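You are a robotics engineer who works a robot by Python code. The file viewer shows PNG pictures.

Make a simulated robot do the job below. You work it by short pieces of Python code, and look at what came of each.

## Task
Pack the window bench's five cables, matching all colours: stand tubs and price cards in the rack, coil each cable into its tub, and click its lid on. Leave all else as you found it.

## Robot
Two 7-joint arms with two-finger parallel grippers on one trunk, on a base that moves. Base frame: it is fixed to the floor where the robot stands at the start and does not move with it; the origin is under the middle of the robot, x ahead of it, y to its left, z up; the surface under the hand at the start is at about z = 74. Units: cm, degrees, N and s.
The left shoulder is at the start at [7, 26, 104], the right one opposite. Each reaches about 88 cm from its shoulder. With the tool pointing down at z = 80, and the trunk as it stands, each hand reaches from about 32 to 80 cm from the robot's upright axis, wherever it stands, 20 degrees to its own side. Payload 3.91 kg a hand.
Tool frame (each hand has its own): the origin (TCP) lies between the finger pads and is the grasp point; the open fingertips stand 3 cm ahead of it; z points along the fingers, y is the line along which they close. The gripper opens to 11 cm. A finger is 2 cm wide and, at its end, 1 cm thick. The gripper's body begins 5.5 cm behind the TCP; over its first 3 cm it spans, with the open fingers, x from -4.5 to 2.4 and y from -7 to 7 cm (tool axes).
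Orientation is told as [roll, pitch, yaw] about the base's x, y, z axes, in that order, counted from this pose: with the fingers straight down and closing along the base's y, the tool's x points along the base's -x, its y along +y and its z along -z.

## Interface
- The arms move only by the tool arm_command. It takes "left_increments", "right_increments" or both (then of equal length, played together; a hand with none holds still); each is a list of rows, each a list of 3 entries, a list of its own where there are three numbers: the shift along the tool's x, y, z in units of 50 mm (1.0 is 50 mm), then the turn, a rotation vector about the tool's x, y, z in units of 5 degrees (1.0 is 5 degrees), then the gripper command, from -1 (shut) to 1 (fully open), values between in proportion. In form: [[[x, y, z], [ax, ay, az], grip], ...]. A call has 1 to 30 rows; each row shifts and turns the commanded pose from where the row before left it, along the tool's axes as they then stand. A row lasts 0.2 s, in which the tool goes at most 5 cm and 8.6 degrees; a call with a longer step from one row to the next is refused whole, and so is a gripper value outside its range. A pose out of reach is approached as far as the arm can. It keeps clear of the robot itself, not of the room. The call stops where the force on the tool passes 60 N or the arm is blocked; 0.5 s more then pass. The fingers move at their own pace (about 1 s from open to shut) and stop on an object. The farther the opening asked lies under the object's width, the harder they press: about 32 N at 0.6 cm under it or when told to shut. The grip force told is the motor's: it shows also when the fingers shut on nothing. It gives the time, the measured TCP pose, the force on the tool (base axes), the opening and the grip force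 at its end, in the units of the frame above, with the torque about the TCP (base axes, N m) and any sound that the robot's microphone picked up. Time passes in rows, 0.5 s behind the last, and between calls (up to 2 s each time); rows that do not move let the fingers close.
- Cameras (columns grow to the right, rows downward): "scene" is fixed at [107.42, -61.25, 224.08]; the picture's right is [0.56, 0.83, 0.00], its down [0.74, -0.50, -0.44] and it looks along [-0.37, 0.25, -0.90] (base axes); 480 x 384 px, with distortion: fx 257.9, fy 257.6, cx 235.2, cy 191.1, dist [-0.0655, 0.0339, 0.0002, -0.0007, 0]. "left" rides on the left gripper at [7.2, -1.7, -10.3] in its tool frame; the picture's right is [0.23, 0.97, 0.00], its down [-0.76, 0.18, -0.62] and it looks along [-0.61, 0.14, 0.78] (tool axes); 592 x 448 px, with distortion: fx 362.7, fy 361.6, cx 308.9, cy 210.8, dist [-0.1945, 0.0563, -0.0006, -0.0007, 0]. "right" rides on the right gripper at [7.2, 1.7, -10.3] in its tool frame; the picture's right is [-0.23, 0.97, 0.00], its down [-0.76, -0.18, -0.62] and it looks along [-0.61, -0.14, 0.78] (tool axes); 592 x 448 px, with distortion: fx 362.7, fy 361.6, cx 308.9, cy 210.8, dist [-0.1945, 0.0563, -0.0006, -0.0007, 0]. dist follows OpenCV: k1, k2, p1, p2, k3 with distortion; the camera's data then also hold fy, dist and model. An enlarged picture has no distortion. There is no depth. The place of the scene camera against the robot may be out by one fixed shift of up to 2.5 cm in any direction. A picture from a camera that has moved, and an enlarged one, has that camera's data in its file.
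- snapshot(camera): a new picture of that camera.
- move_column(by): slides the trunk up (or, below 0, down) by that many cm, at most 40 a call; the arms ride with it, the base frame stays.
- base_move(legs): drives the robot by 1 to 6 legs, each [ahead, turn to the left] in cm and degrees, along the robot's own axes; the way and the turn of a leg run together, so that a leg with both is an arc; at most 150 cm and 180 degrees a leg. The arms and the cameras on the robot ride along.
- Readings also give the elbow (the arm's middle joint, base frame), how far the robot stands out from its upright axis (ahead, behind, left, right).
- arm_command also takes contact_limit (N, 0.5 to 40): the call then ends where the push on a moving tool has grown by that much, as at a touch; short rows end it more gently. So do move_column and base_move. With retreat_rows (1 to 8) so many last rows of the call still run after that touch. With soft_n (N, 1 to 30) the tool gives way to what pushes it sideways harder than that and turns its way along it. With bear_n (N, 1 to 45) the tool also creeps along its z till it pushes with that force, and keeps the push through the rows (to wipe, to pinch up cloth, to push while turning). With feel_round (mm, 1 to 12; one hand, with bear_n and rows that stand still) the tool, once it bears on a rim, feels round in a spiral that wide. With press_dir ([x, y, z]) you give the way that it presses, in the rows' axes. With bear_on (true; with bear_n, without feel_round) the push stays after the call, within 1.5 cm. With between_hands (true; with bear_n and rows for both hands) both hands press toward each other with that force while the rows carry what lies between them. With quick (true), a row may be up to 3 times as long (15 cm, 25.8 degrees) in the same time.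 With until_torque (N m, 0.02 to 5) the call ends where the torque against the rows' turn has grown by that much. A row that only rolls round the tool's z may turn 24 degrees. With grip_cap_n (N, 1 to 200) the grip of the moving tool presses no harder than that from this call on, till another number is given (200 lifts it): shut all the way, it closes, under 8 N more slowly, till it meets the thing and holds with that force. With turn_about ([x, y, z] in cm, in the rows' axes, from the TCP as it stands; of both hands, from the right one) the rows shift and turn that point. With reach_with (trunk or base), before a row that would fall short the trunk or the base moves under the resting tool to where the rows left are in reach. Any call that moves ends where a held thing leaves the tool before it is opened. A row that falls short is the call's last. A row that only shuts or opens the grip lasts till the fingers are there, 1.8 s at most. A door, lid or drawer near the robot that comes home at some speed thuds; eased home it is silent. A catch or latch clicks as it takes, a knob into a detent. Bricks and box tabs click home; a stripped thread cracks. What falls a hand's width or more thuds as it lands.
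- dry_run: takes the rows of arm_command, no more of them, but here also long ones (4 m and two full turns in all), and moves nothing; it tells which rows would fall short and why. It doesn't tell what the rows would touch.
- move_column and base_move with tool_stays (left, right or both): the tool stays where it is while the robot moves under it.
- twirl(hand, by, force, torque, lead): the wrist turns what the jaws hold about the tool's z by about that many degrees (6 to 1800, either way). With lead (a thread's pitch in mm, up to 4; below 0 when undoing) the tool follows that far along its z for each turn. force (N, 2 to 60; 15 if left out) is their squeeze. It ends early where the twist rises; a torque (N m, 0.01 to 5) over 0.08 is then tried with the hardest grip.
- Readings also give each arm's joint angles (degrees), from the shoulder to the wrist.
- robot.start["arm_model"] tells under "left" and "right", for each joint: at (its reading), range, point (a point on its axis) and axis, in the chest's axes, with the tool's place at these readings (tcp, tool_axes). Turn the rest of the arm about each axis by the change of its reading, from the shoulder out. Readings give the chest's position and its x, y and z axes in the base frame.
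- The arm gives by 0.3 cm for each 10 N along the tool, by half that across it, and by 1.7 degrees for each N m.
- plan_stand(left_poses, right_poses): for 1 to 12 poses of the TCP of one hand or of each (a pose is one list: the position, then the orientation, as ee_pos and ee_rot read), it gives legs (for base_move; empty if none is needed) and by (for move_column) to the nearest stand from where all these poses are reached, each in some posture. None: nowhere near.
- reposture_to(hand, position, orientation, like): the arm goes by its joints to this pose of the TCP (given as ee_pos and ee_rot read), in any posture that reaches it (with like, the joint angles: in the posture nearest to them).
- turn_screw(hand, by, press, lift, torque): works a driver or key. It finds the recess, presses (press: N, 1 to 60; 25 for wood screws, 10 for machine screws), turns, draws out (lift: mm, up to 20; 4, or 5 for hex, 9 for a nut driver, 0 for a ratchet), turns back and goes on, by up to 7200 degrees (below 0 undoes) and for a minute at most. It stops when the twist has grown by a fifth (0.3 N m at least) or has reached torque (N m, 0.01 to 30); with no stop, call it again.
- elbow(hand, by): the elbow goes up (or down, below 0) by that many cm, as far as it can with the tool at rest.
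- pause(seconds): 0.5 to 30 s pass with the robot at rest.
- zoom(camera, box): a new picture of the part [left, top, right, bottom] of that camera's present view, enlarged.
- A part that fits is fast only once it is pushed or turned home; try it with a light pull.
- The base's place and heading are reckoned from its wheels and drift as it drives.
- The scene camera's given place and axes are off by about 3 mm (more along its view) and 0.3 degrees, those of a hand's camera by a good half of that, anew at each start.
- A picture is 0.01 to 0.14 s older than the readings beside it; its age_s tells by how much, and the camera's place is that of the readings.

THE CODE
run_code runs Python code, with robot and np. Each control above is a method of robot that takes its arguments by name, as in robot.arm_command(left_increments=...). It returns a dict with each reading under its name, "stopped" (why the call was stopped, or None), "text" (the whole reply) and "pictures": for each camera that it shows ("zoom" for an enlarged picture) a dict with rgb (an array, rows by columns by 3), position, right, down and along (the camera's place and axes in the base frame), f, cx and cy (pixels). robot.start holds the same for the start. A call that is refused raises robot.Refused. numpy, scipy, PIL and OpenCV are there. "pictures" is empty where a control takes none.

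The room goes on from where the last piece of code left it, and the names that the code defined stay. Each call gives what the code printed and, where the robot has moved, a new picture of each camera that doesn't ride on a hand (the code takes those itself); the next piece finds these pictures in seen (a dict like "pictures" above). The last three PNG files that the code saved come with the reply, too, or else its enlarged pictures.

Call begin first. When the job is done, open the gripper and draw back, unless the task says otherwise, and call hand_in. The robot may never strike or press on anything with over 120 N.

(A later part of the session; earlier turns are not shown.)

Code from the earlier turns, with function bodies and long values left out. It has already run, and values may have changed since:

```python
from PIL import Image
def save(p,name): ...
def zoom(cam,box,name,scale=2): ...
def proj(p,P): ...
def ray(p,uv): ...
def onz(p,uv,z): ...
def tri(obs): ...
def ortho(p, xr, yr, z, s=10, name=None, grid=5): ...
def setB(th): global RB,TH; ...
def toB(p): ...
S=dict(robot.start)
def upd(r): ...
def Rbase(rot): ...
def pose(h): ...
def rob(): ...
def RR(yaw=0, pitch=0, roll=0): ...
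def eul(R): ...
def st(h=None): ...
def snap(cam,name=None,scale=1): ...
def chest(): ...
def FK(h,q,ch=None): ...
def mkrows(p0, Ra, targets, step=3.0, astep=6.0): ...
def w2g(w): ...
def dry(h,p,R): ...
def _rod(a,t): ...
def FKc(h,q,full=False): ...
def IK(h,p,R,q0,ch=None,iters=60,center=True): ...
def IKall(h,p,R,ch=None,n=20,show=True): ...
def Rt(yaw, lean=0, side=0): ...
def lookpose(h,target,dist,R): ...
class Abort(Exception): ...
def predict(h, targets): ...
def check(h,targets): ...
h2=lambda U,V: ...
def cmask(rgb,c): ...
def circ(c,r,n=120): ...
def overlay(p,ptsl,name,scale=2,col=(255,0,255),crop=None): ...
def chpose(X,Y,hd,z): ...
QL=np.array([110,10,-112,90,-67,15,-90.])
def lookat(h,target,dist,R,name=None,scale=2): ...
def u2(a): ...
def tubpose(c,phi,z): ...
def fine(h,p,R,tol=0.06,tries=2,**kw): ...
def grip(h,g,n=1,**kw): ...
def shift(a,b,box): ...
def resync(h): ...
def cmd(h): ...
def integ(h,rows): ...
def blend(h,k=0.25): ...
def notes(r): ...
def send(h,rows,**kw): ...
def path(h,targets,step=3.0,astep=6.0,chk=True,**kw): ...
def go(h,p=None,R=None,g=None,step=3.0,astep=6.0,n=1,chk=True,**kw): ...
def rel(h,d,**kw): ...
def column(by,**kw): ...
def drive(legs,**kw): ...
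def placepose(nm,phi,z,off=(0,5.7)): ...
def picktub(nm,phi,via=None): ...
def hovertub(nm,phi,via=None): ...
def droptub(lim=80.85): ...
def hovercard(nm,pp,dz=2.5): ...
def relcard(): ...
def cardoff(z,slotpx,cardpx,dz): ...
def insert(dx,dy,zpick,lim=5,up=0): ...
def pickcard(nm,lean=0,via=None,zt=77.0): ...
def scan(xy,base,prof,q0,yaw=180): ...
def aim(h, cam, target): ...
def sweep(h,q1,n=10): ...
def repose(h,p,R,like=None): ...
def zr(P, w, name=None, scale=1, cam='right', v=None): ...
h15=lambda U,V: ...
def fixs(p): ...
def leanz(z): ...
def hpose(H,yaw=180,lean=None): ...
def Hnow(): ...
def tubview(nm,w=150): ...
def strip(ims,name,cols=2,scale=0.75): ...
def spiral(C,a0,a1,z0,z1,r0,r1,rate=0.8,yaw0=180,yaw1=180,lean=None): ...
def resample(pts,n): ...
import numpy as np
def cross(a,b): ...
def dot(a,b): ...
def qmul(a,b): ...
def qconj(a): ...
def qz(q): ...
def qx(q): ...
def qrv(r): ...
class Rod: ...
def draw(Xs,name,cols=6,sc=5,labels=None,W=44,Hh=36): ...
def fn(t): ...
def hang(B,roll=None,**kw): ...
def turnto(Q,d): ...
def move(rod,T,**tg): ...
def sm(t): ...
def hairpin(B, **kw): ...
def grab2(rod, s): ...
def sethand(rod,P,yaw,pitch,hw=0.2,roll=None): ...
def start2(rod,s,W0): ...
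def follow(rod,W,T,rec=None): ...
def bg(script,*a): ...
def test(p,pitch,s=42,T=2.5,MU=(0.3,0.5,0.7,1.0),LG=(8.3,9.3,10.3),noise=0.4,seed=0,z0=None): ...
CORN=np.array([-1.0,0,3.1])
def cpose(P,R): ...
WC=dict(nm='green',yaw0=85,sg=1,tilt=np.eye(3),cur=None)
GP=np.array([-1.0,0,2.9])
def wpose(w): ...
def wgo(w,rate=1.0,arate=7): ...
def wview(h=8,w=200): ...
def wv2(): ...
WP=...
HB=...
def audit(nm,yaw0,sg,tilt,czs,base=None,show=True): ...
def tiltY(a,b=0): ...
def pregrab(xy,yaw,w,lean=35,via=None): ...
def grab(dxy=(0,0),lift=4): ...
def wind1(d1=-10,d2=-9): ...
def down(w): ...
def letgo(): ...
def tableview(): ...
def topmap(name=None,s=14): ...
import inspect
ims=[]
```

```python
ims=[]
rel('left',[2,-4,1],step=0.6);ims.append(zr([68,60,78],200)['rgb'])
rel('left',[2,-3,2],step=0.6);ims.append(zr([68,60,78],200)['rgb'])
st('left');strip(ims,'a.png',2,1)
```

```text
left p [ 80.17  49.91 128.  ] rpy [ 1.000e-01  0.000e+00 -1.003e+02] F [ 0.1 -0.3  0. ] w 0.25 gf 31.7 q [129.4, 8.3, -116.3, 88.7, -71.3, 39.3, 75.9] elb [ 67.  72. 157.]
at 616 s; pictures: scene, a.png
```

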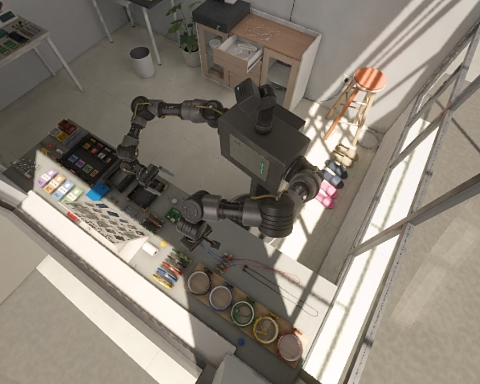

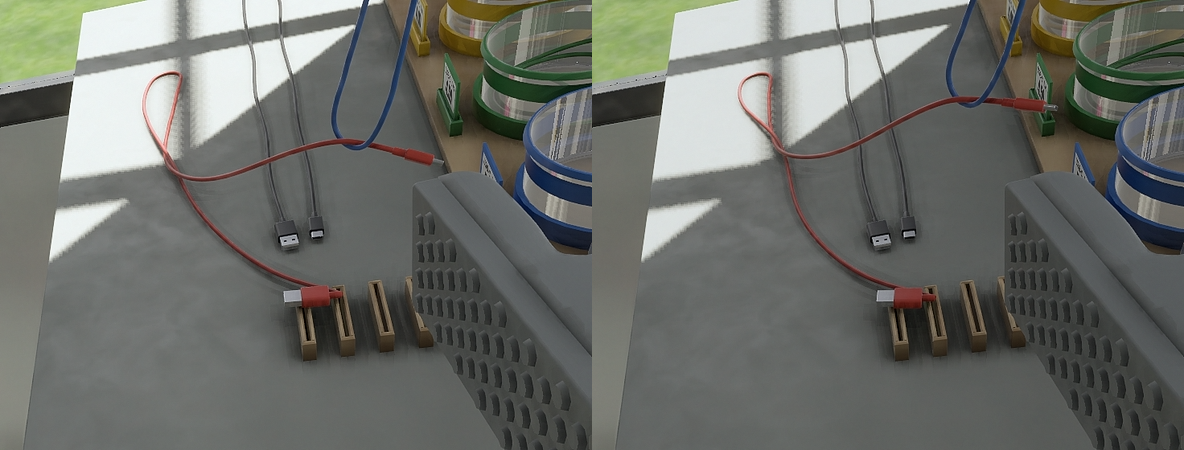

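```python
vr=zr([68,62,78],200,'a.png',1.6)
vl=snap('left','b.png',1.6)
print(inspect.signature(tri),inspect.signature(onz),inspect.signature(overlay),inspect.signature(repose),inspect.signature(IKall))
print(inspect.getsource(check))
topmap('c.png',s=10);
```

```text
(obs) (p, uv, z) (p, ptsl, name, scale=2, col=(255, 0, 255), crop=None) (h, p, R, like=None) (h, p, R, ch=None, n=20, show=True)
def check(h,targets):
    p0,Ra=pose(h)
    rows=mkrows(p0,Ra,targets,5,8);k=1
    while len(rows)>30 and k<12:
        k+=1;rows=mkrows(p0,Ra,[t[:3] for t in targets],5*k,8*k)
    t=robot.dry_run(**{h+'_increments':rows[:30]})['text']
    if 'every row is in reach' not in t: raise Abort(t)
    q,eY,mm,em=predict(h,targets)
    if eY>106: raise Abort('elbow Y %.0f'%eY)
at 616 s; pictures: a.png, b.png, c.png
```

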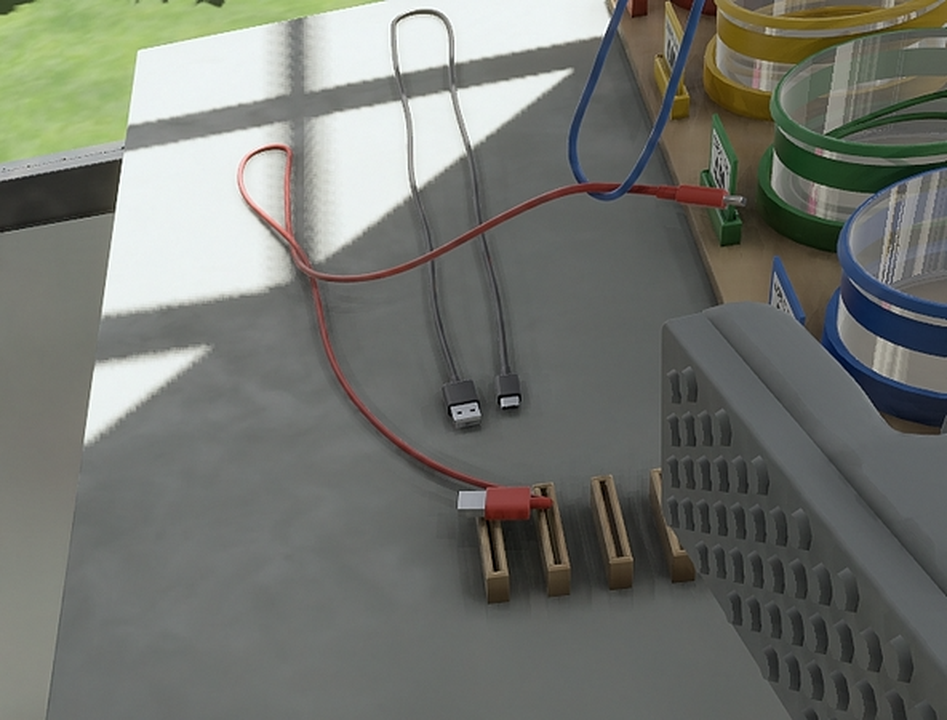

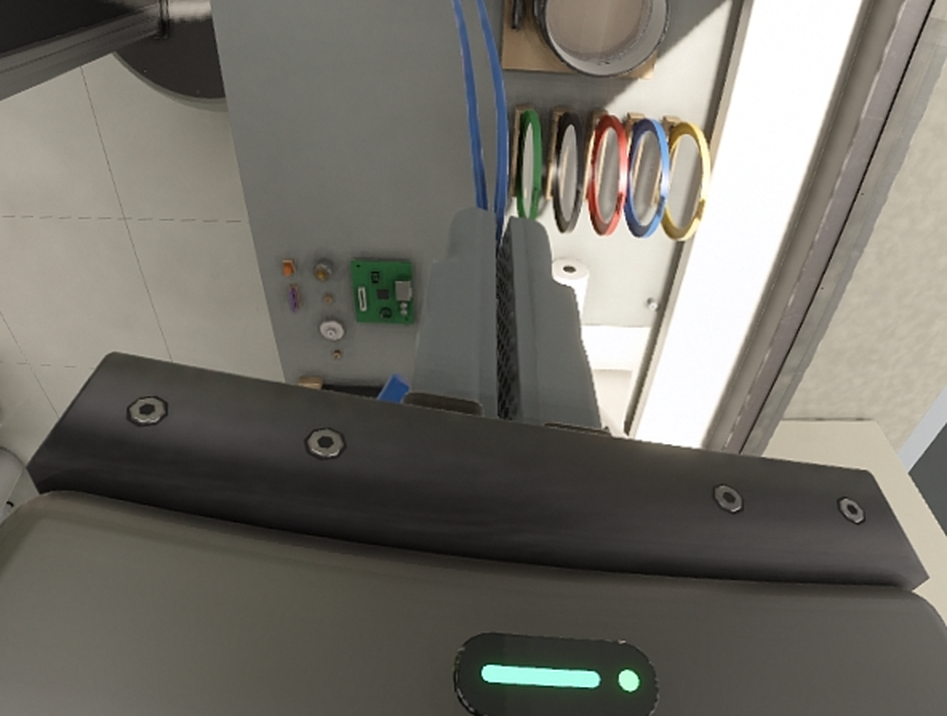

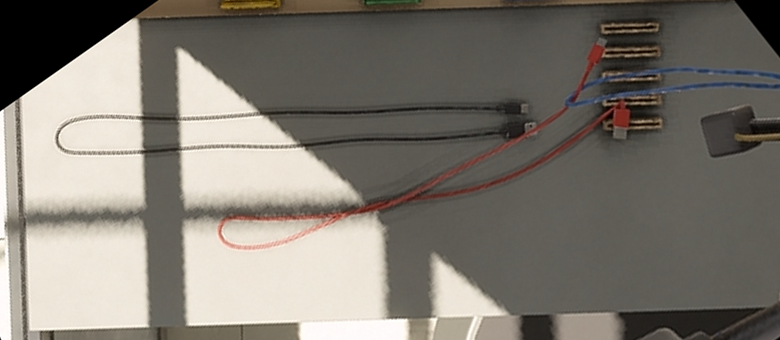

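```python
v=fixs(snap('scene'));bs=fixs(zr([62,80,74],140,cam='scene',v=v))
# curve of C leg in topmap px -> z=74 points -> scene rays
cv=np.array([[380,206],[415,192],[460,168],[500,146],[535,126],[560,111],[575,98],[588,72],[597,52]],float)
cv=np.array([np.interp(np.linspace(0,8,161),np.arange(9),cv[:,i]) for i in(0,1)]).T
P74=np.c_[82-cv[:,1]/10,118-cv[:,0]/10,np.full(len(cv),74.)]
cs=np.array(bs['position'])
for uv in [(340,278),(400,270),(450,246),(500,220),(550,197),(605,187),(660,191),(700,196)]:
    best=None
    for z in np.arange(73,90,0.1):
        P=np.array(onz(vr,np.array(uv)/1.6,z)).ravel();Q=cs+(P-cs)*(cs[2]-74)/(cs[2]-z)
        d=np.linalg.norm(P74-Q,axis=1).min()
        if best is None or d<best[0]: best=(d,P)
    print(uv,np.round(best[0],2),np.round(best[1],1))
for yaw,lean in[(235,30),(235,45),(250,45),(270,45)]:
    R=Rt(yaw,lean);print(yaw,lean);IKall('right',np.array([68,62,84.]),R);
```

```text
(340, 278) 0.03 [63.8 75.6 76.3]
(400, 270) 0.1 [66.7 71.1 78.8]
(450, 246) 0.08 [68.9 68.1 81.3]
(500, 220) 0.09 [70.9 65.4 83.6]
(550, 197) 0.01 [72.7 63.1 85.5]
(605, 187) 0.11 [74.6 61.6 86.3]
(660, 191) 0.04 [76.5 60.6 86.3]
(700, 196) 0.03 [77.8 59.9 86.2]
235 30
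    [  45.   -9.  -87.   74.  -43.  -46. -105.] marg 14 elbow [ 56.  26. 108.]
235 45
    [  44.   -2.  -97.   81.  -14.  -40. -117.] marg 21 elbow [ 55.  22. 106.]
250 45
    [  48.   -2.  -97.   78.  -22.  -25. -121.] marg 21 elbow [ 57.  21. 108.]
270 45
    [  55.   -5. -102.   69.  -29.   -4. -129.] marg 18 elbow [ 60.  23. 112.]
at 616 s; pictures: 782_zoom.png
```

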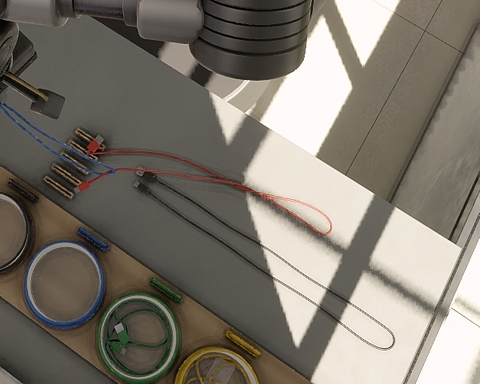

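```python
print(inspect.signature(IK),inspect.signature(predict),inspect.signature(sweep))
print(HB.shape,GP,CORN)
c=np.array([.5,-.67,.56]);c/=np.linalg.norm(c);Pg=np.array([69.3,67.6,81.7])
blue=np.array([np.array([74.6,61.6,86])+(np.array([80,55,122])-[74.6,61.6,86])*t for t in np.linspace(0,1,20)])
def Rzy(z,y):
    z=np.array(z,float);z/=np.linalg.norm(z);y=np.array(y,float);y=y-z*(y@z);y/=np.linalg.norm(y);return np.c_[np.cross(y,z),y,z]
for d in[(0,0,-1),(.3,.3,-.9),(.5,.5,-.7),(.55,.65,-.5),(.4,.7,-.6)]:
  for s in(1,-1):
    d=np.array(d,float);d/=np.linalg.norm(d);R=Rzy(d,s*np.cross(d,c));p=Pg-1.8*d;H=p+HB@R.T
    print(np.round(d,2),s,'x',np.round(R[:,0],2),'dblue %.1f zmin %.1f'%(np.linalg.norm(H[:,None]-blue[None],axis=2).min(),H[:,2].min()));IKall('right',p,R,n=10)
```

```text
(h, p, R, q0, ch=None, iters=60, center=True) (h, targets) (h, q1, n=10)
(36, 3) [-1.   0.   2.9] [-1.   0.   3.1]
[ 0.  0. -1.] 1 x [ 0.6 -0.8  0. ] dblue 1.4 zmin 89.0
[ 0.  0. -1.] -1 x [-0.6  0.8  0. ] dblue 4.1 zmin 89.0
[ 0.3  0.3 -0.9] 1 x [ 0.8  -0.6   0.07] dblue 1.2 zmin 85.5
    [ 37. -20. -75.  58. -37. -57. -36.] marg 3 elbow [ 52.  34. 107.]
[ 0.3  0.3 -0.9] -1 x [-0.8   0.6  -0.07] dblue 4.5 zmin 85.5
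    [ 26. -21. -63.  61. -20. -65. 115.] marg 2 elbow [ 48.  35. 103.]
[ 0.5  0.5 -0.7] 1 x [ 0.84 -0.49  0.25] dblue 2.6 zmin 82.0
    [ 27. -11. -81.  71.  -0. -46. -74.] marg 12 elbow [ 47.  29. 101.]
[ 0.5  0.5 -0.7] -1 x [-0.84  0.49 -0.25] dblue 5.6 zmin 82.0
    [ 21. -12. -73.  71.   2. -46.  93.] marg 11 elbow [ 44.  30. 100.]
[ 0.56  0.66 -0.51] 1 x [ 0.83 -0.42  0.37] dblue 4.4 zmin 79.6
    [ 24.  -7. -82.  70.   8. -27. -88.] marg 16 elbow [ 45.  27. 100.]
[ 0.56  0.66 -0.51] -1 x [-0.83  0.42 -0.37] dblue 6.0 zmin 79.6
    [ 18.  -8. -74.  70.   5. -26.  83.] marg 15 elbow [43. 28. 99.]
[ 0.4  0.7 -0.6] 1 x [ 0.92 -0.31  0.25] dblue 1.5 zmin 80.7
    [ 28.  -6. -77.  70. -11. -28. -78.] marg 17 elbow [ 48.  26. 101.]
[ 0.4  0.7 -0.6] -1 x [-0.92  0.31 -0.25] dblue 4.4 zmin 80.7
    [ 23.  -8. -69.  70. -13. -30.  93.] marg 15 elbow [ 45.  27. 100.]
at 616 s; pictures: none, as the robot has not moved
```

```python
d=np.array([.55,.65,-.5]);d/=np.linalg.norm(d);Rg=Rzy(d,np.cross(d,c));pg=Pg-1.8*d
T=[(np.array([60,40,97.]),Rt(250,65),w2g(5)),(pg-8*d,Rg,w2g(5),3)]
print(predict('right',T))
path('right',T,step=2.5,astep=6);st('right')
v=snap('right');overlay(v,[np.array([Pg-c*3,Pg,Pg+c*3]),np.array([pose('right')[0]+d*t for t in np.linspace(3,12,10)])],'a.png',scale=1.6);
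```

```text
(array([ 16.98962491,   3.57252133, -77.99805994,  92.38535594,
         8.73161853, -37.1478363 , -95.91757822]), np.float64(20.293683282538908), np.float64(19.942578692303897), np.float64(4.081757258616412e-14))
right p [63.77 60.93 86.61] rpy [-57.   22.  153.4] F [ 0.  -0.5  0.1] w 5.0 gf 0.1 q [19.0, 4.4, -80.8, 92.7, 10.1, -37.3, -93.9] elb [41. 20. 98.]
at 622 s; pictures: scene, a.png
```

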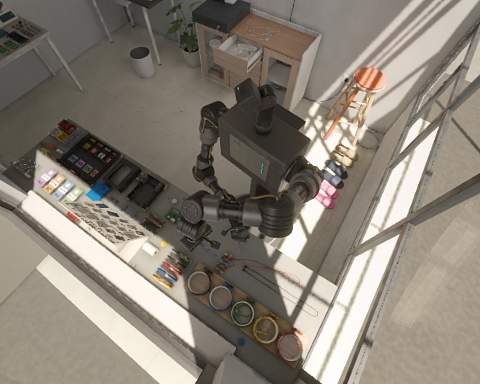

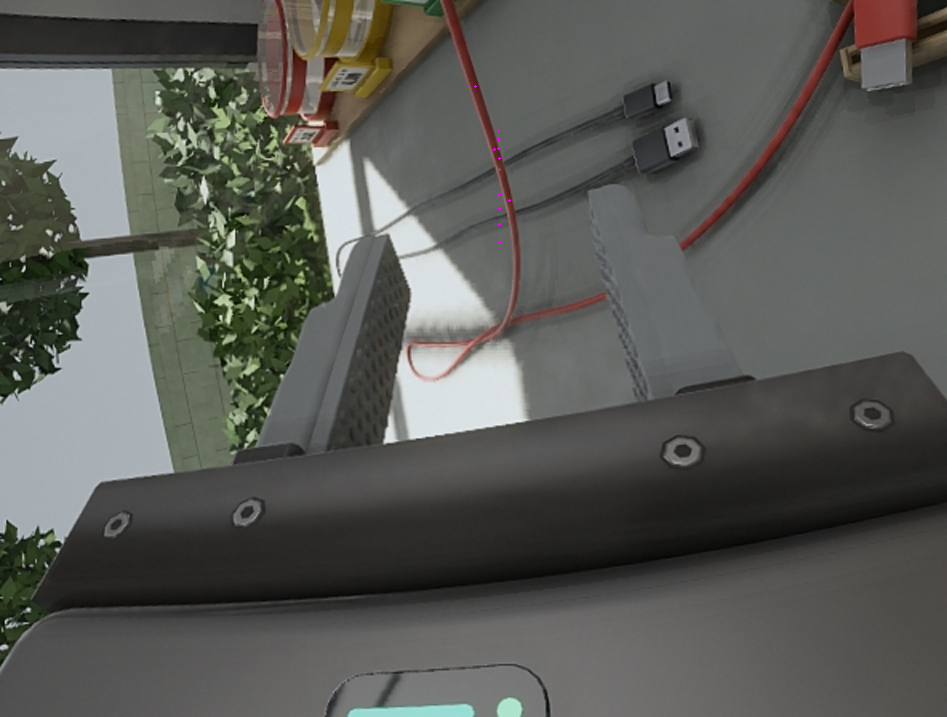

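```python
go('right',pg+0.4*d,Rg,step=1.5);grip('right',w2g(1.2),n=2);grip('right',-1,grip_cap_n=20);st('right')
ims=[snap('right')['rgb']]
def sz(P=[70,66,76],w=110): return zr(P,w,cam='scene')['rgb']
rel('right',[-4,3,-1],step=0.8);ims.append(sz())
rel('right',[-4,2,-0.5],step=0.8);ims.append(sz())
st('right');st('left')
strip([np.array(Image.fromarray(ims[0]).resize((480,384)))]+ims[1:],'a.png',3,1)
```

```text
right p [68.5  66.71 82.34] rpy [-57.2  21.7 153.4] F [0.  0.4 0.9] w 0.25 gf 21.2 q [24.9, -7.0, -84.3, 68.3, 8.5, -25.7, -85.4] elb [ 46.  26. 100.]
Traceback (most recent call last):
  File "code25", line 43, in rel
    def rel(h,d,**kw): return go(h,cmd(h)[0]+np.array(d,float),**kw)
                              ~~^^^^^^^^^^^^^^^^^^^^^^^^^^^^^^^^^^^^
  File "code25", line 42, in go
    return path(h,[(p,R,g,n)],step,astep,chk and np.linalg.norm(p-p0)+np.linalg.norm(R-Ra)*30>4,**kw)
  File "code25", line 36, in path
    if chk: check(h,targets)
            ~~~~~^^^^^^^^^^^
  File "code11", line 20, in check
    if 'every row is in reach' not in t: raise Abort(t)
                                         ^^^^^^^^^^^^^^
Abort: right hand would fall short: row 1 (row 1: the arm would meet the robot's body; short by 4.4 cm and 0.0 degrees; the last pose is in reach with the trunk moved by -10.0 cm; with reach_with the robot looks for a place from which the rows are in reach)
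at 630 s; pictures: scene, 795_zoom.png
```

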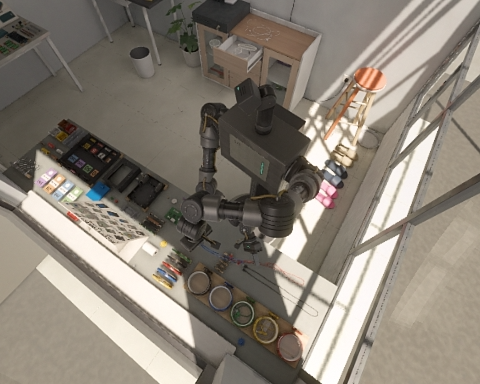

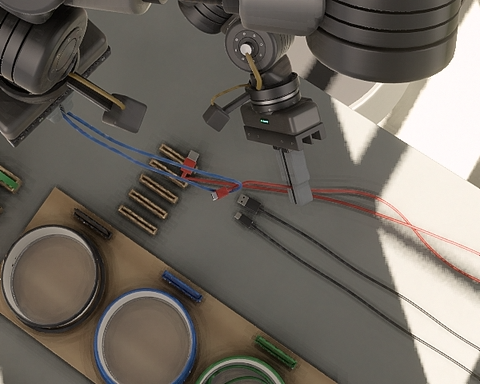

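```python
column(-7,tool_stays='both');st('left');st('right')
rel('right',[-3,3,0],step=0.8);a=sz();st('right')
strip([np.array(Image.fromarray(snap('right')['rgb']).resize((480,384))),a],'a.png',2,1.4)
```

```text
left p [ 79.98  50.05 128.  ] rpy [   0.     0.  -100.3] F [ 0.1  0.2 -0.5] w 0.21 gf 32.2 q [136.8, 4.9, -119.6, 80.5, -75.3, 49.7, 67.7] elb [ 63.  69. 154.]
right p [64.48 69.91 81.3 ] rpy [-57.1  21.6 153.4] F [-0.5  0.5 -0.1] w 0.25 gf 21.1 q [41.9, -10.1, -110.7, 80.4, 17.3, -43.6, -60.1] elb [54. 27. 99.]
Traceback (most recent call last):
  File "code25", line 43, in rel
    def rel(h,d,**kw): return go(h,cmd(h)[0]+np.array(d,float),**kw)
                              ~~^^^^^^^^^^^^^^^^^^^^^^^^^^^^^^^^^^^^
  File "code25", line 42, in go
    return path(h,[(p,R,g,n)],step,astep,chk and np.linalg.norm(p-p0)+np.linalg.norm(R-Ra)*30>4,**kw)
  File "code25", line 36, in path
    if chk: check(h,targets)
            ~~~~~^^^^^^^^^^^
  File "code11", line 20, in check
    if 'every row is in reach' not in t: raise Abort(t)
                                         ^^^^^^^^^^^^^^
Abort: right hand would fall short: row 1 (row 1: the arm would meet the robot's body; short by 0.4 cm and 0.0 degrees; the last pose is in reach with the trunk moved by -5.0 cm; with reach_with the robot looks for a place from which the rows are in reach)
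at 632 s; pictures: scene
```

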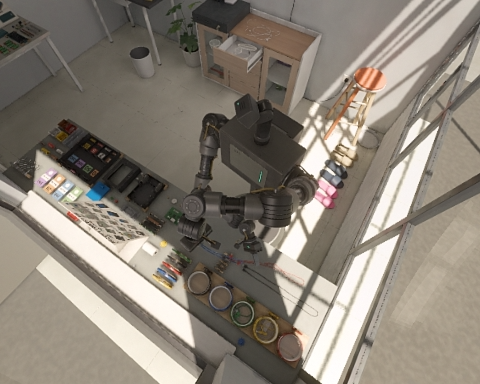

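```python
ims=[]
def rs(): return np.array(Image.fromarray(snap('right')['rgb']).resize((480,384)))
ims+=[rs(),sz()]
rel('left',[2,-5,1],step=0.7);ims+=[rs(),sz()]
strip(ims,'a.png',2,1.2);st('left')
```

```text
left p [ 82.24  45.16 128.86] rpy [  -0.2   -0.2 -100.3] F [-1.3  3.3 -4. ] w 0.22 gf 31.6 q [136.8, -6.8, -129.1, 65.4, -72.2, 60.2, 63.0] elb [ 62.  62. 152.]
at 634 s; pictures: scene, a.png
```

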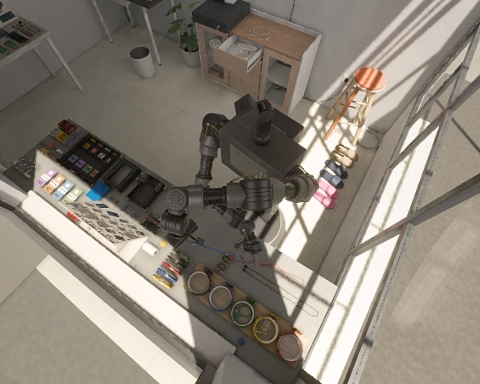

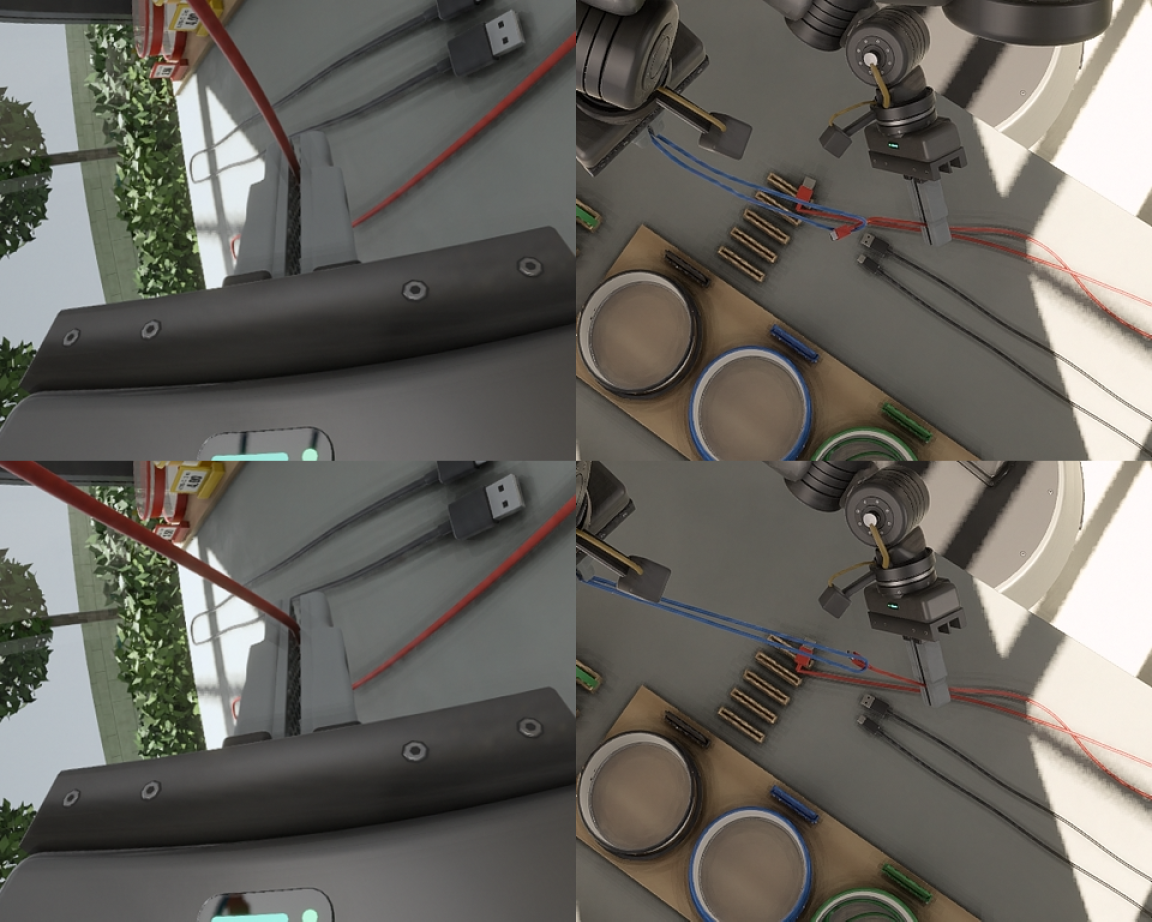

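```python
a=zr([68,64,88],45,cam='scene')['rgb']
b=robot.zoom(camera='left',box=[200,0,400,150])['pictures']['zoom']['rgb']
rel('left',[-1,2,-2],step=0.6);st('left')
a2=zr([68,64,88],45,cam='scene')['rgb']
strip([a,a2],'a.png',2,1.4);snap('right','b.png',1);
```

```text
left p [ 81.14  47.11 126.87] rpy [ 1.000e-01 -2.000e-01 -1.003e+02] F [0.5 1.  0.4] w 0.23 gf 32.0 q [135.6, -0.3, -122.7, 75.2, -72.1, 52.1, 68.3] elb [ 63.  66. 153.]
at 636 s; pictures: scene, a.png, b.png
```

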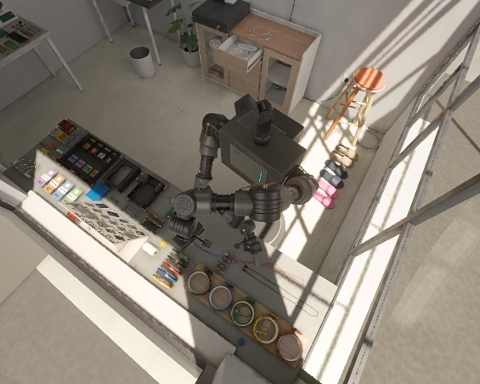

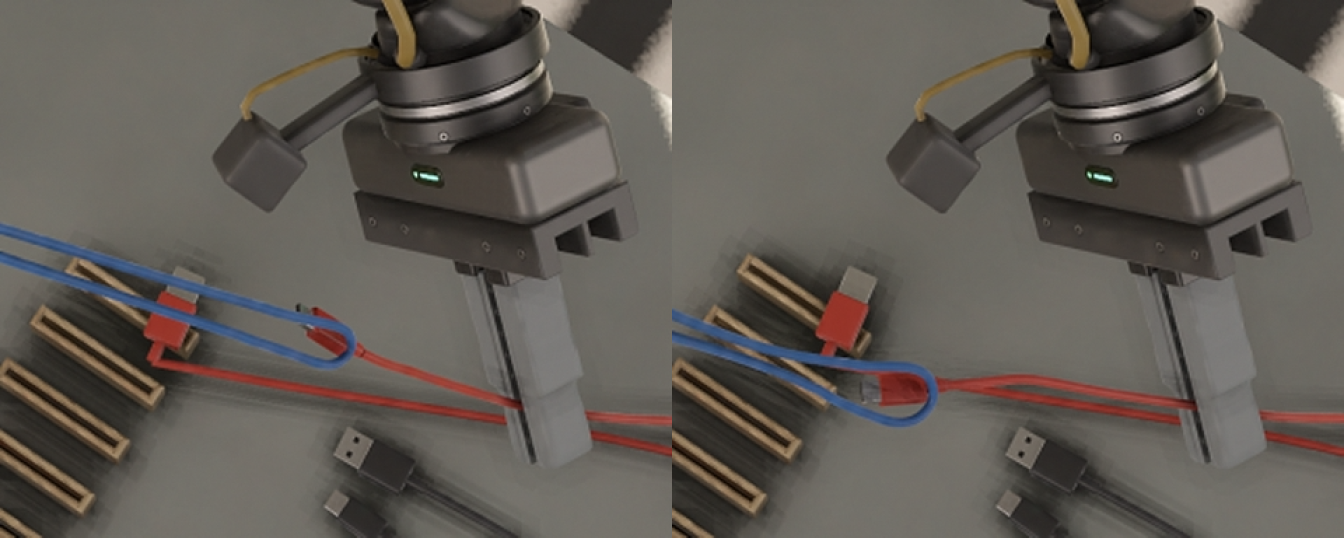

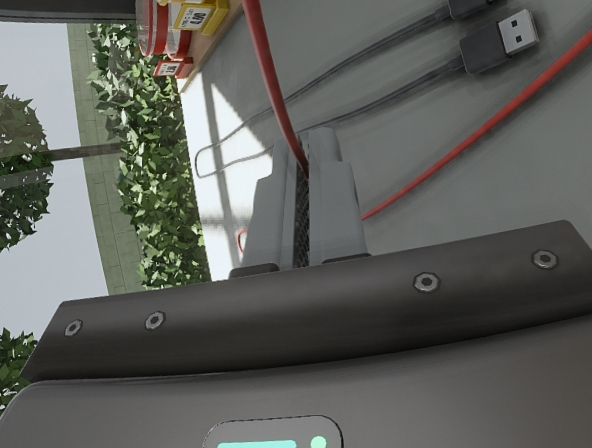

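```python
def cz(P,w=26):
    return zr(P,w,cam='scene')['rgb']
i0=cz([70,62,87]);i00=np.array(Image.fromarray(a[190:310,180:330]).resize((480,384),Image.LANCZOS))
rel('left',[0,1,-2],step=0.6);st('left');i1=cz([70,62,87])
strip([i00,i0,i1],'a.png',3,1)
```

```text
left p [ 81.19  48.16 124.96] rpy [   0.    -0.2 -100.3] F [ 0.   0.3 -1. ] w 0.23 gf 31.7 q [133.8, 2.5, -121.1, 79.2, -71.3, 48.1, 70.6] elb [ 64.  68. 152.]
at 638 s; pictures: scene, a.png
```

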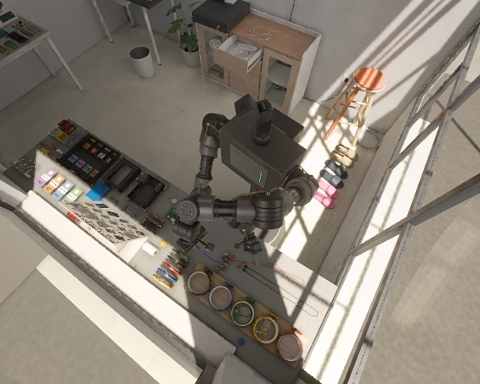

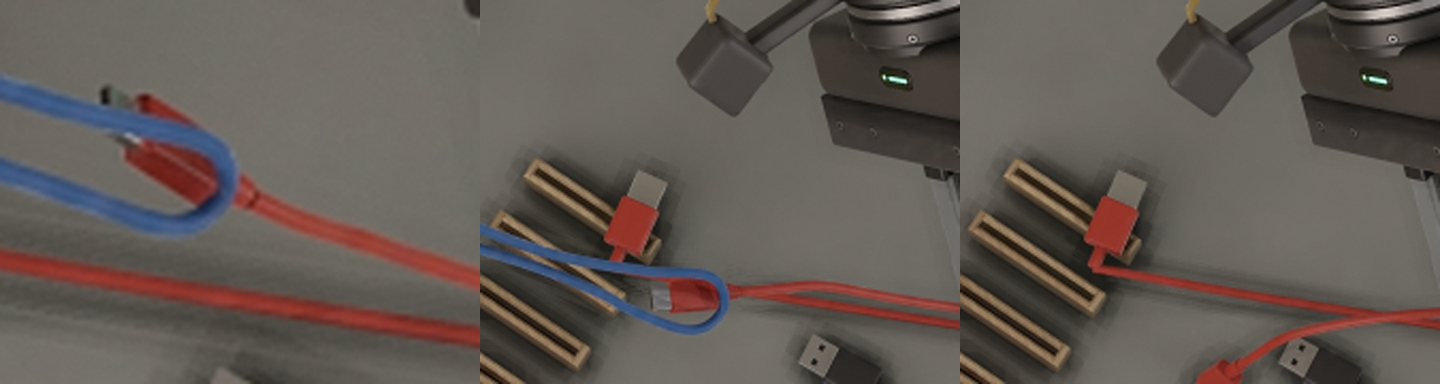

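```python
zr([75,62,80],100,'a.png',1.8,cam='scene');snap('left','b.png',1);st('right')
```

```text
right p [64.56 69.87 81.33] rpy [-57.2  21.6 153.4] F [-0.2 -0.2 -0.3] w 0.25 gf 21.5 q [41.9, -10.1, -110.6, 80.6, 17.2, -43.7, -60.1] elb [54. 27. 99.]
at 642 s; pictures: a.png, b.png
```

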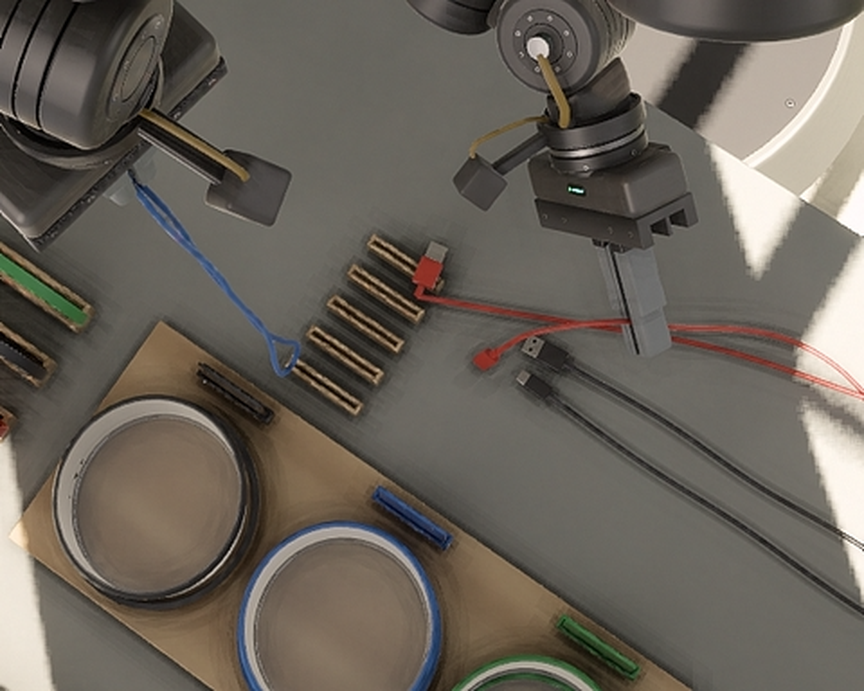

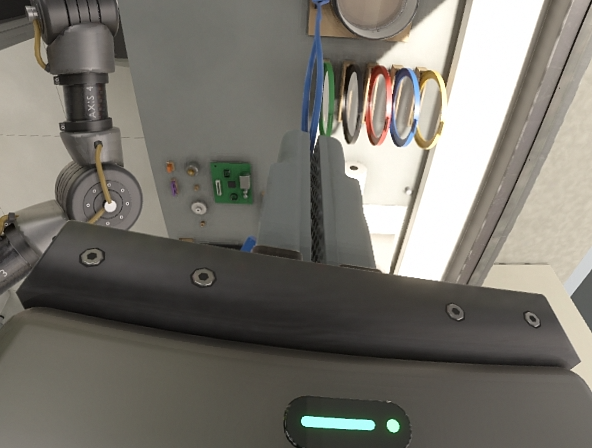

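```python
rel('left',[-1,2,4],step=0.8)
def Rzx(z,x):
    z=np.array(z,float);z/=np.linalg.norm(z);x=np.array(x,float);x=x-z*(x@z);x/=np.linalg.norm(x);return np.c_[x,np.cross(z,x),z]
for P,z,x in[((61,67,75.2),(.35,.1,-.9),(.2,-1,0)),((61,67,75.2),(.3,.3,-.9),(.2,-1,0)),((60,66,75.2),(.2,.45,-.85),(.25,-1,0)),((60,66,75.2),(.1,.5,-.85),(.25,-1,0))]:
    R=Rzx(z,x);p=np.array(P)-R[:,2]*2.2
    try: check('right',[(p,R,-1)]);print('ok',np.round(predict('right',[(p,R,-1)])[0]))
    except Abort as e: print(str(e)[:260])
```

```text
right hand would fall short: row 5, 6, 7, 8, 9 (row 5: the arm would meet the robot's body; short by 0.8 cm and 8.0 degrees; no clear posture reaches the last pose from here; it does with the tool turned by [15.0, -24.0, 11.0] degrees about the base axes; with
right hand would fall short: row 7, 8, 9 (row 7: the arm would meet the robot's body; short by 0.7 cm and 7.0 degrees; no clear posture reaches the last pose from here; it does with the base -10.0 cm ahead and 0.0 to the left and the trunk moved by -15.0; it d
ok [ 10. -13. -56.  84. -29. -69. -29.]
ok [ 14. -14. -50.  79. -49. -65. -13.]
at 647 s; pictures: scene
```

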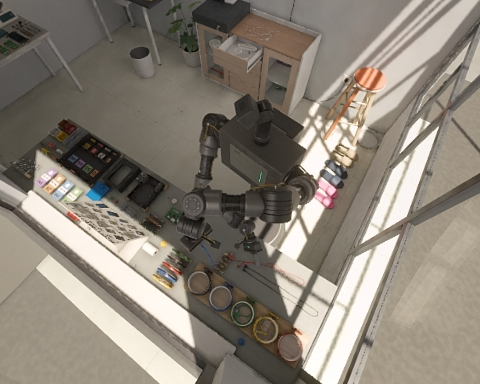

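```python
R=Rzx((.2,.45,-.85),(.25,-1,0));p=np.array([60,66.5,76.0])-R[:,2]*2.2
path('right',[(p+[0,0,6],R,-1),(p+[0,0,0.5],R,-1)],step=1,astep=4);st('right')
i0=zr([65,62,76],80,cam='scene')['rgb']
grip('right',w2g(2.5),n=3);go('right',p-R[:,2]*9+[0,-2,2],R,step=1.2)
i1=zr([65,62,76],80,cam='scene')['rgb'];strip([i0,i1],'a.png',2,1.3)
```

```text
right p [59.88 65.41 78.35] rpy [-23.  -20.6 114.3] F [-0.3 -0.6  0.9] w 0.25 gf 21.6 q [36.5, -10.2, -83.1, 82.5, -46.9, -54.6, 21.5] elb [52. 28. 97.]
at 660 s; pictures: scene, a.png
```

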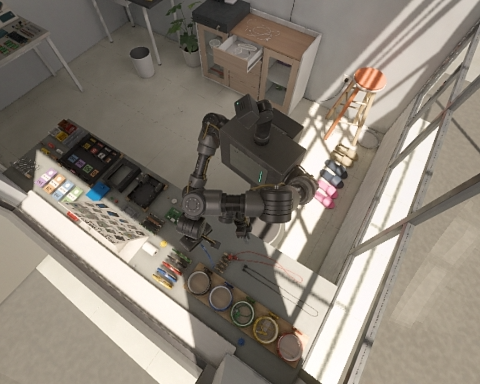

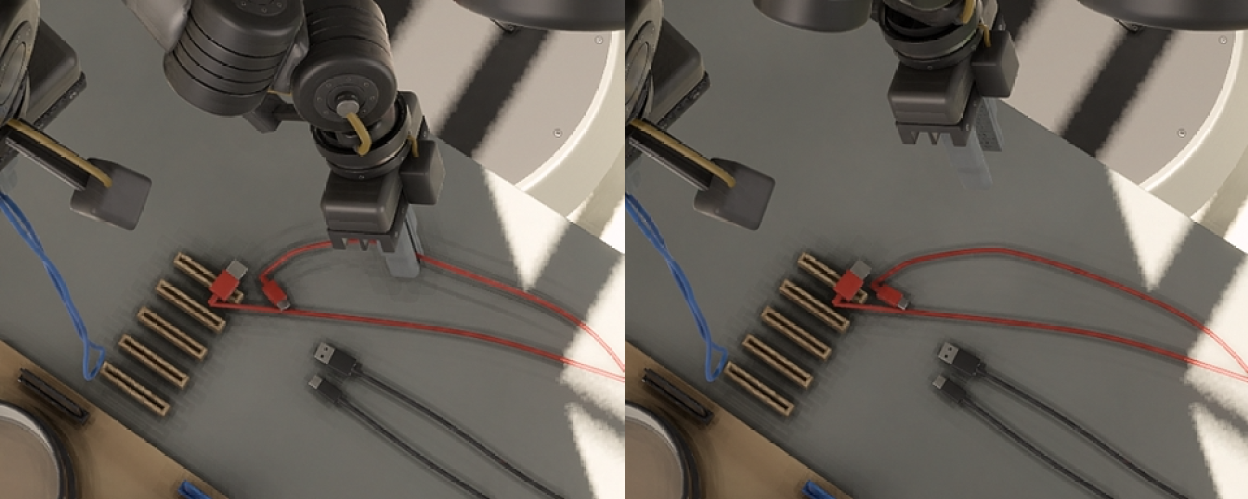

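```python
po,Ro=aim('right',np.array([70,22,114.]),[90.85,64.35,86])
print(np.round(po,1))
T=[(np.array([60,45,95.]),Rzx((.4,.6,-.6),(.9,-.3,.3)),w2g(6)),(np.array([66,33,103.]),Rt(245,65),1),(po,Ro,1)]
print(predict('right',T))
path('right',T,step=3,astep=7);st('right')
column(11,tool_stays='right');st('left')
snap('right','a.png',1.6);
```

```text
[ 71.7  31.1 105.3]
(array([  43.3374339 ,   50.67709647,  -58.11433772,  117.71354719,
        -22.79446273,   10.35291926, -120.18640244]), np.float64(22.60195843094467), np.float64(5.951689807042271), np.float64(4.806842613808303e-14))
right p [ 71.84  31.32 105.59] rpy [   6.8   81.3 -103.2] F [-0.9  0.8  0.6] w 10.97 gf 0.0 q [46.0, 50.7, -60.7, 117.1, -21.9, 11.4, -120.4] elb [ 44.  -9. 110.]
left p [ 80.17  50.13 139.91] rpy [   0.    -0.2 -100.3] F [0.  0.4 0.6] w 0.23 gf 32.0 q [139.1, 3.6, -123.0, 79.4, -73.1, 53.2, 67.2] elb [ 62.  69. 165.]
at 668 s; pictures: scene, a.png
```

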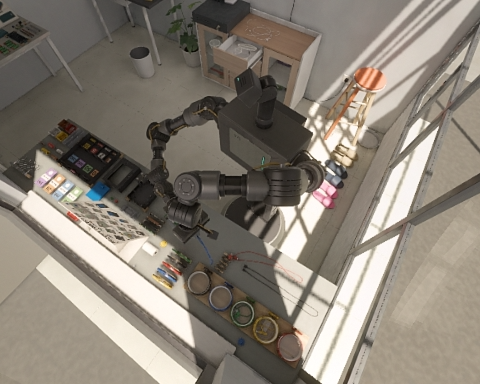

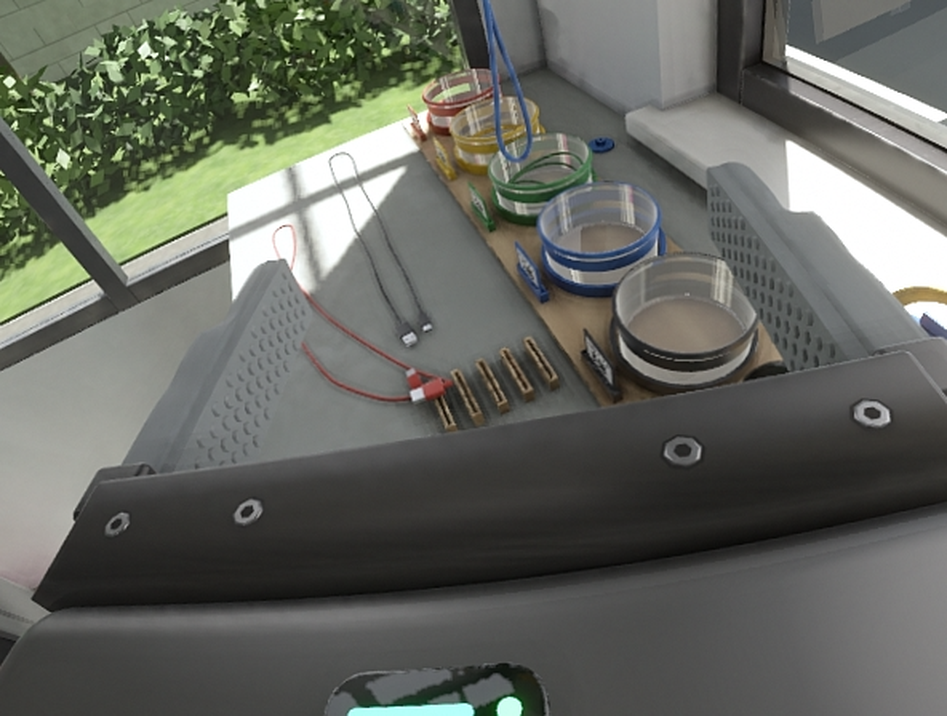

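```python
WC.update(nm='blue',yaw0=70,sg=1,tilt=np.eye(3))
p0,R0=wpose(WP[0]);print(p0)
T=[(np.array([84,58,133.]),Rt(200),-1),(np.array([90,64,130.]),Rt(130),-1),(p0,R0,-1,5)]
print(predict('left',T))
path('left',T,step=1.5,astep=6);WC['cur']=WP[0].copy();st('left')
robot.pause(seconds=2)
snap('right','a.png',1.6);snap('left','b.png',1);zr([90,64,80],70,'c.png',1.3,cam='scene');
```

```text
[ 90.4665215   67.68210808 127.4       ]
(array([ 125.34776489,   20.89976309, -132.77724333,   76.23381006,
        -70.46117447,   38.37016195, -142.15956168]), np.float64(79.77790410787526), np.float64(9.773985817668247), np.float64(2.426288215610792e-14))
Traceback (most recent call last):
  File "code112", line 5, in <module>
    path('left',T,step=1.5,astep=6);WC['cur']=WP[0].copy();st('left')
    ~~~~^^^^^^^^^^^^^^^^^^^^^^^^^^^
  File "code25", line 36, in path
    if chk: check(h,targets)
            ~~~~~^^^^^^^^^^^
  File "code11", line 20, in check
    if 'every row is in reach' not in t: raise Abort(t)
                                         ^^^^^^^^^^^^^^
Abort: left hand would fall short: row 7, 8, 9, 10, 11, 12, 13, 14, 15, 16, 17, 18 (row 7: joint 3 at its end (1 is at the shoulder); short by 1.5 cm and 11.0 degrees; the last pose is in reach with the trunk moved by 5.0 cm; with reach_with the robot looks for a place from which the rows are in reach)
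at 668 s; pictures: scene
```

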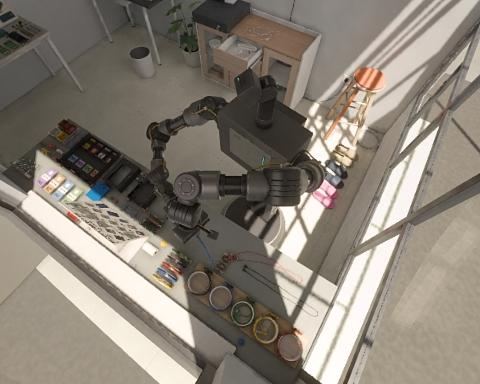

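```python
for T in [[(np.array([80,60,128.]),Rt(255),-1),(np.array([84,64,128.]),Rt(160),-1),(p0,R0,-1,5)],
          [(np.array([76,62,128.]),Rt(255),-1),(np.array([78,66,128.]),Rt(160),-1),(np.array([82,68,128.]),Rt(70),-1),(p0,R0,-1,5)]]:
    try: check('left',T);print('ok',predict('left',T));break
    except Abort as e: print(str(e)[:300])
```

```text
left hand would fall short: row 9, 10, 11, 12, 13, 14, 15, 16, 17, 18 (row 9: joint 3 at its end (1 is at the shoulder); short by 0.4 cm and 4.0 degrees; the last pose is in reach with the trunk moved by 5.0 cm; with reach_with the robot looks for a place from which the rows are in reach)
left hand would fall short: row 12, 13, 14, 15, 16, 17, 18, 19 (row 12: joint 3 at its end (1 is at the shoulder); short by 0.4 cm and 4.0 degrees; the last pose is in reach with the trunk moved by 5.0 cm; with reach_with the robot looks for a place from which the rows are in reach)
at 668 s; pictures: scene
```

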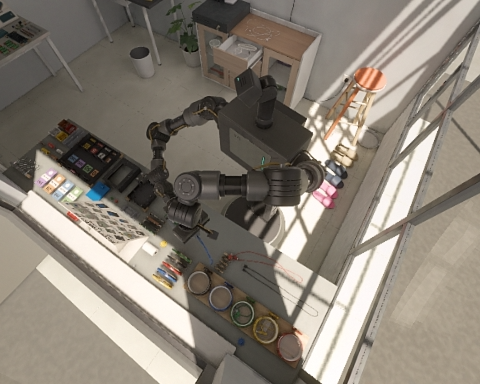

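```python
print([ (j['range']) for j in robot.start['arm_model']['left']['joints']] if 'joints' in robot.start['arm_model']['left'] else QL)
go('left',[78,62,128.],Rt(255),step=1.5);st('left');print(chest if 'chest' in globals() else '')
for yaw,p in[(200,[79,64,128]),(150,[82,66,128]),(110,[86,68,127.5])]:
    go('left',p,Rt(yaw),step=1.5);st('left')
```

```text
[ 110.   10. -112.   90.  -67.   15.  -90.]
left p [ 90.75  56.32 128.12] rpy [   0.3   -0.2 -104.6] F [0.  0.6 0.3] w 0.22 gf 31.3 q [124.2, 6.4, -134.2, 68.4, -65.1, 45.5, 52.6] elb [ 69.  70. 157.]
<function chest at 0x7fcd0c143f60>
left p [ 93.99  69.82 127.93] rpy [  -0.2    0.6 -160.2] F [-0.9  0.2  0.5] w 0.22 gf 32.1 q [124.1, 16.9, -140.8, 64.5, -68.6, 45.2, -20.3] elb [ 69.  77. 156.]
left p [ 86.21  79.95 128.07] rpy [-1.000e-01 -7.000e-01  1.499e+02] F [-0.2  0.2 -1.2] w 0.23 gf 31.6 q [134.3, 35.4, -141.0, 88.3, -70.3, 35.4, -68.8] elb [ 64.  90. 158.]
left p [ 74.83  75.99 127.49] rpy [4.0e-01 1.0e-01 1.1e+02] F [-0.1  0.6 -0.9] w 0.23 gf 31.8 q [140.9, 44.5, -132.1, 119.1, -70.8, 28.8, -85.2] elb [ 59.  95. 159.]
at 679 s; pictures: scene
```

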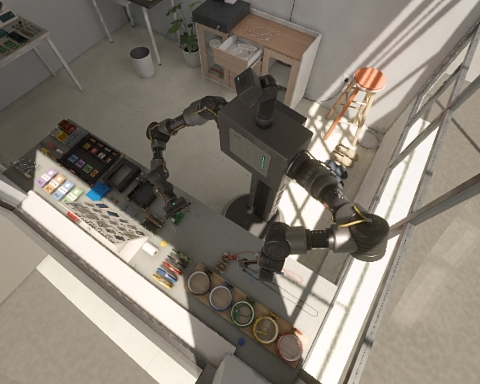

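```python
import types
gl=set()
for k,f in list(globals().items()):
    if isinstance(f,types.FunctionType):
        def names(co):
            s=set(co.co_names)
            for x in co.co_consts:
                if isinstance(x,types.CodeType): s|=names(x)
            return s
        gl|={n for n in names(f.__code__) if n in globals() and not callable(globals()[n]) and not isinstance(globals()[n],types.ModuleType)}
print(sorted(gl))
```

```text
['B', 'CAMP', 'CARD', 'CMD', 'CORN', 'GP', 'GR', 'HB', 'HOFF', 'LIM', 'N', 'P0', 'Q0', 'R0', 'RB', 'RING', 'S', 'SKIP', 'SLOT', 'SSH', 'T', 'TH', 'TUB', 'WC', 'WP', 'ZF', '_AM', 'q', 'robot', 'rod', 'way', 'x']
at 679 s; pictures: none, as the robot has not moved
```

```python
R0=np.diag([-1.,1,-1]);resync('left');resync('right');st()
print(np.round(pose('left')[1],2),np.round(FK('left',np.array(S['left_joint angles']))[1],2))
snap('right','a.png',1.6);
```

```text
left p [ 74.83  75.99 127.49] rpy [4.0e-01 1.0e-01 1.1e+02] F [-0.1  0.6 -0.9] w 0.23 gf 31.8 q [140.9, 44.5, -132.1, 119.1, -70.8, 28.8, -85.2] elb [ 59.  95. 159.]
right p [ 71.84  31.37 105.83] rpy [   7.    81.4 -103.3] F [0.6 0.8 0.4] w 10.97 gf 0.1 q [37.4, 46.2, -65.3, 104.2, -17.7, 18.5, -134.7] elb [ 43.  -7. 116.]
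robot [25.75 48.24 -8.5 ] chest z 137.66 t 679.0
[[ 0.34 -0.94 -0.01]
 [-0.94 -0.34 -0.  ]
 [ 0.    0.01 -1.  ]] [[ 0.34 -0.94 -0.01]
 [-0.94 -0.34 -0.01]
 [ 0.    0.01 -1.  ]]
at 682 s; pictures: a.png
```

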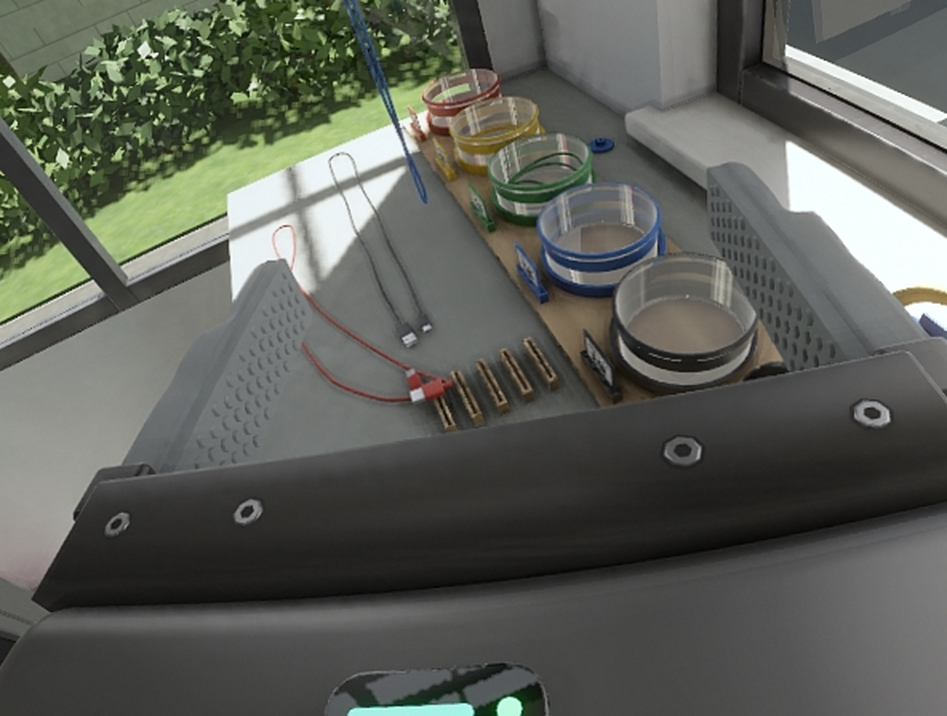

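```python
pa,Ra_=wpose(WP[0])
path('left',[(pa,Ra_,-1,5)],step=1.2,astep=5);WC['cur']=WP[0].copy();st('left')
robot.pause(seconds=2)
snap('right','a.png',1.6);snap('left','b.png',1);zr([90,64,80],70,'c.png',1.3,cam='scene');
```

```text
left p [ 90.59  67.38 127.43] rpy [ 0.  -0.1 70. ] F [0.2 0.5 0. ] w 0.23 gf 31.8 q [125.7, 20.2, -134.5, 76.4, -68.4, 39.1, -141.1] elb [ 68.  79. 157.]
at 691 s; pictures: scene, a.png, b.png, c.png
```

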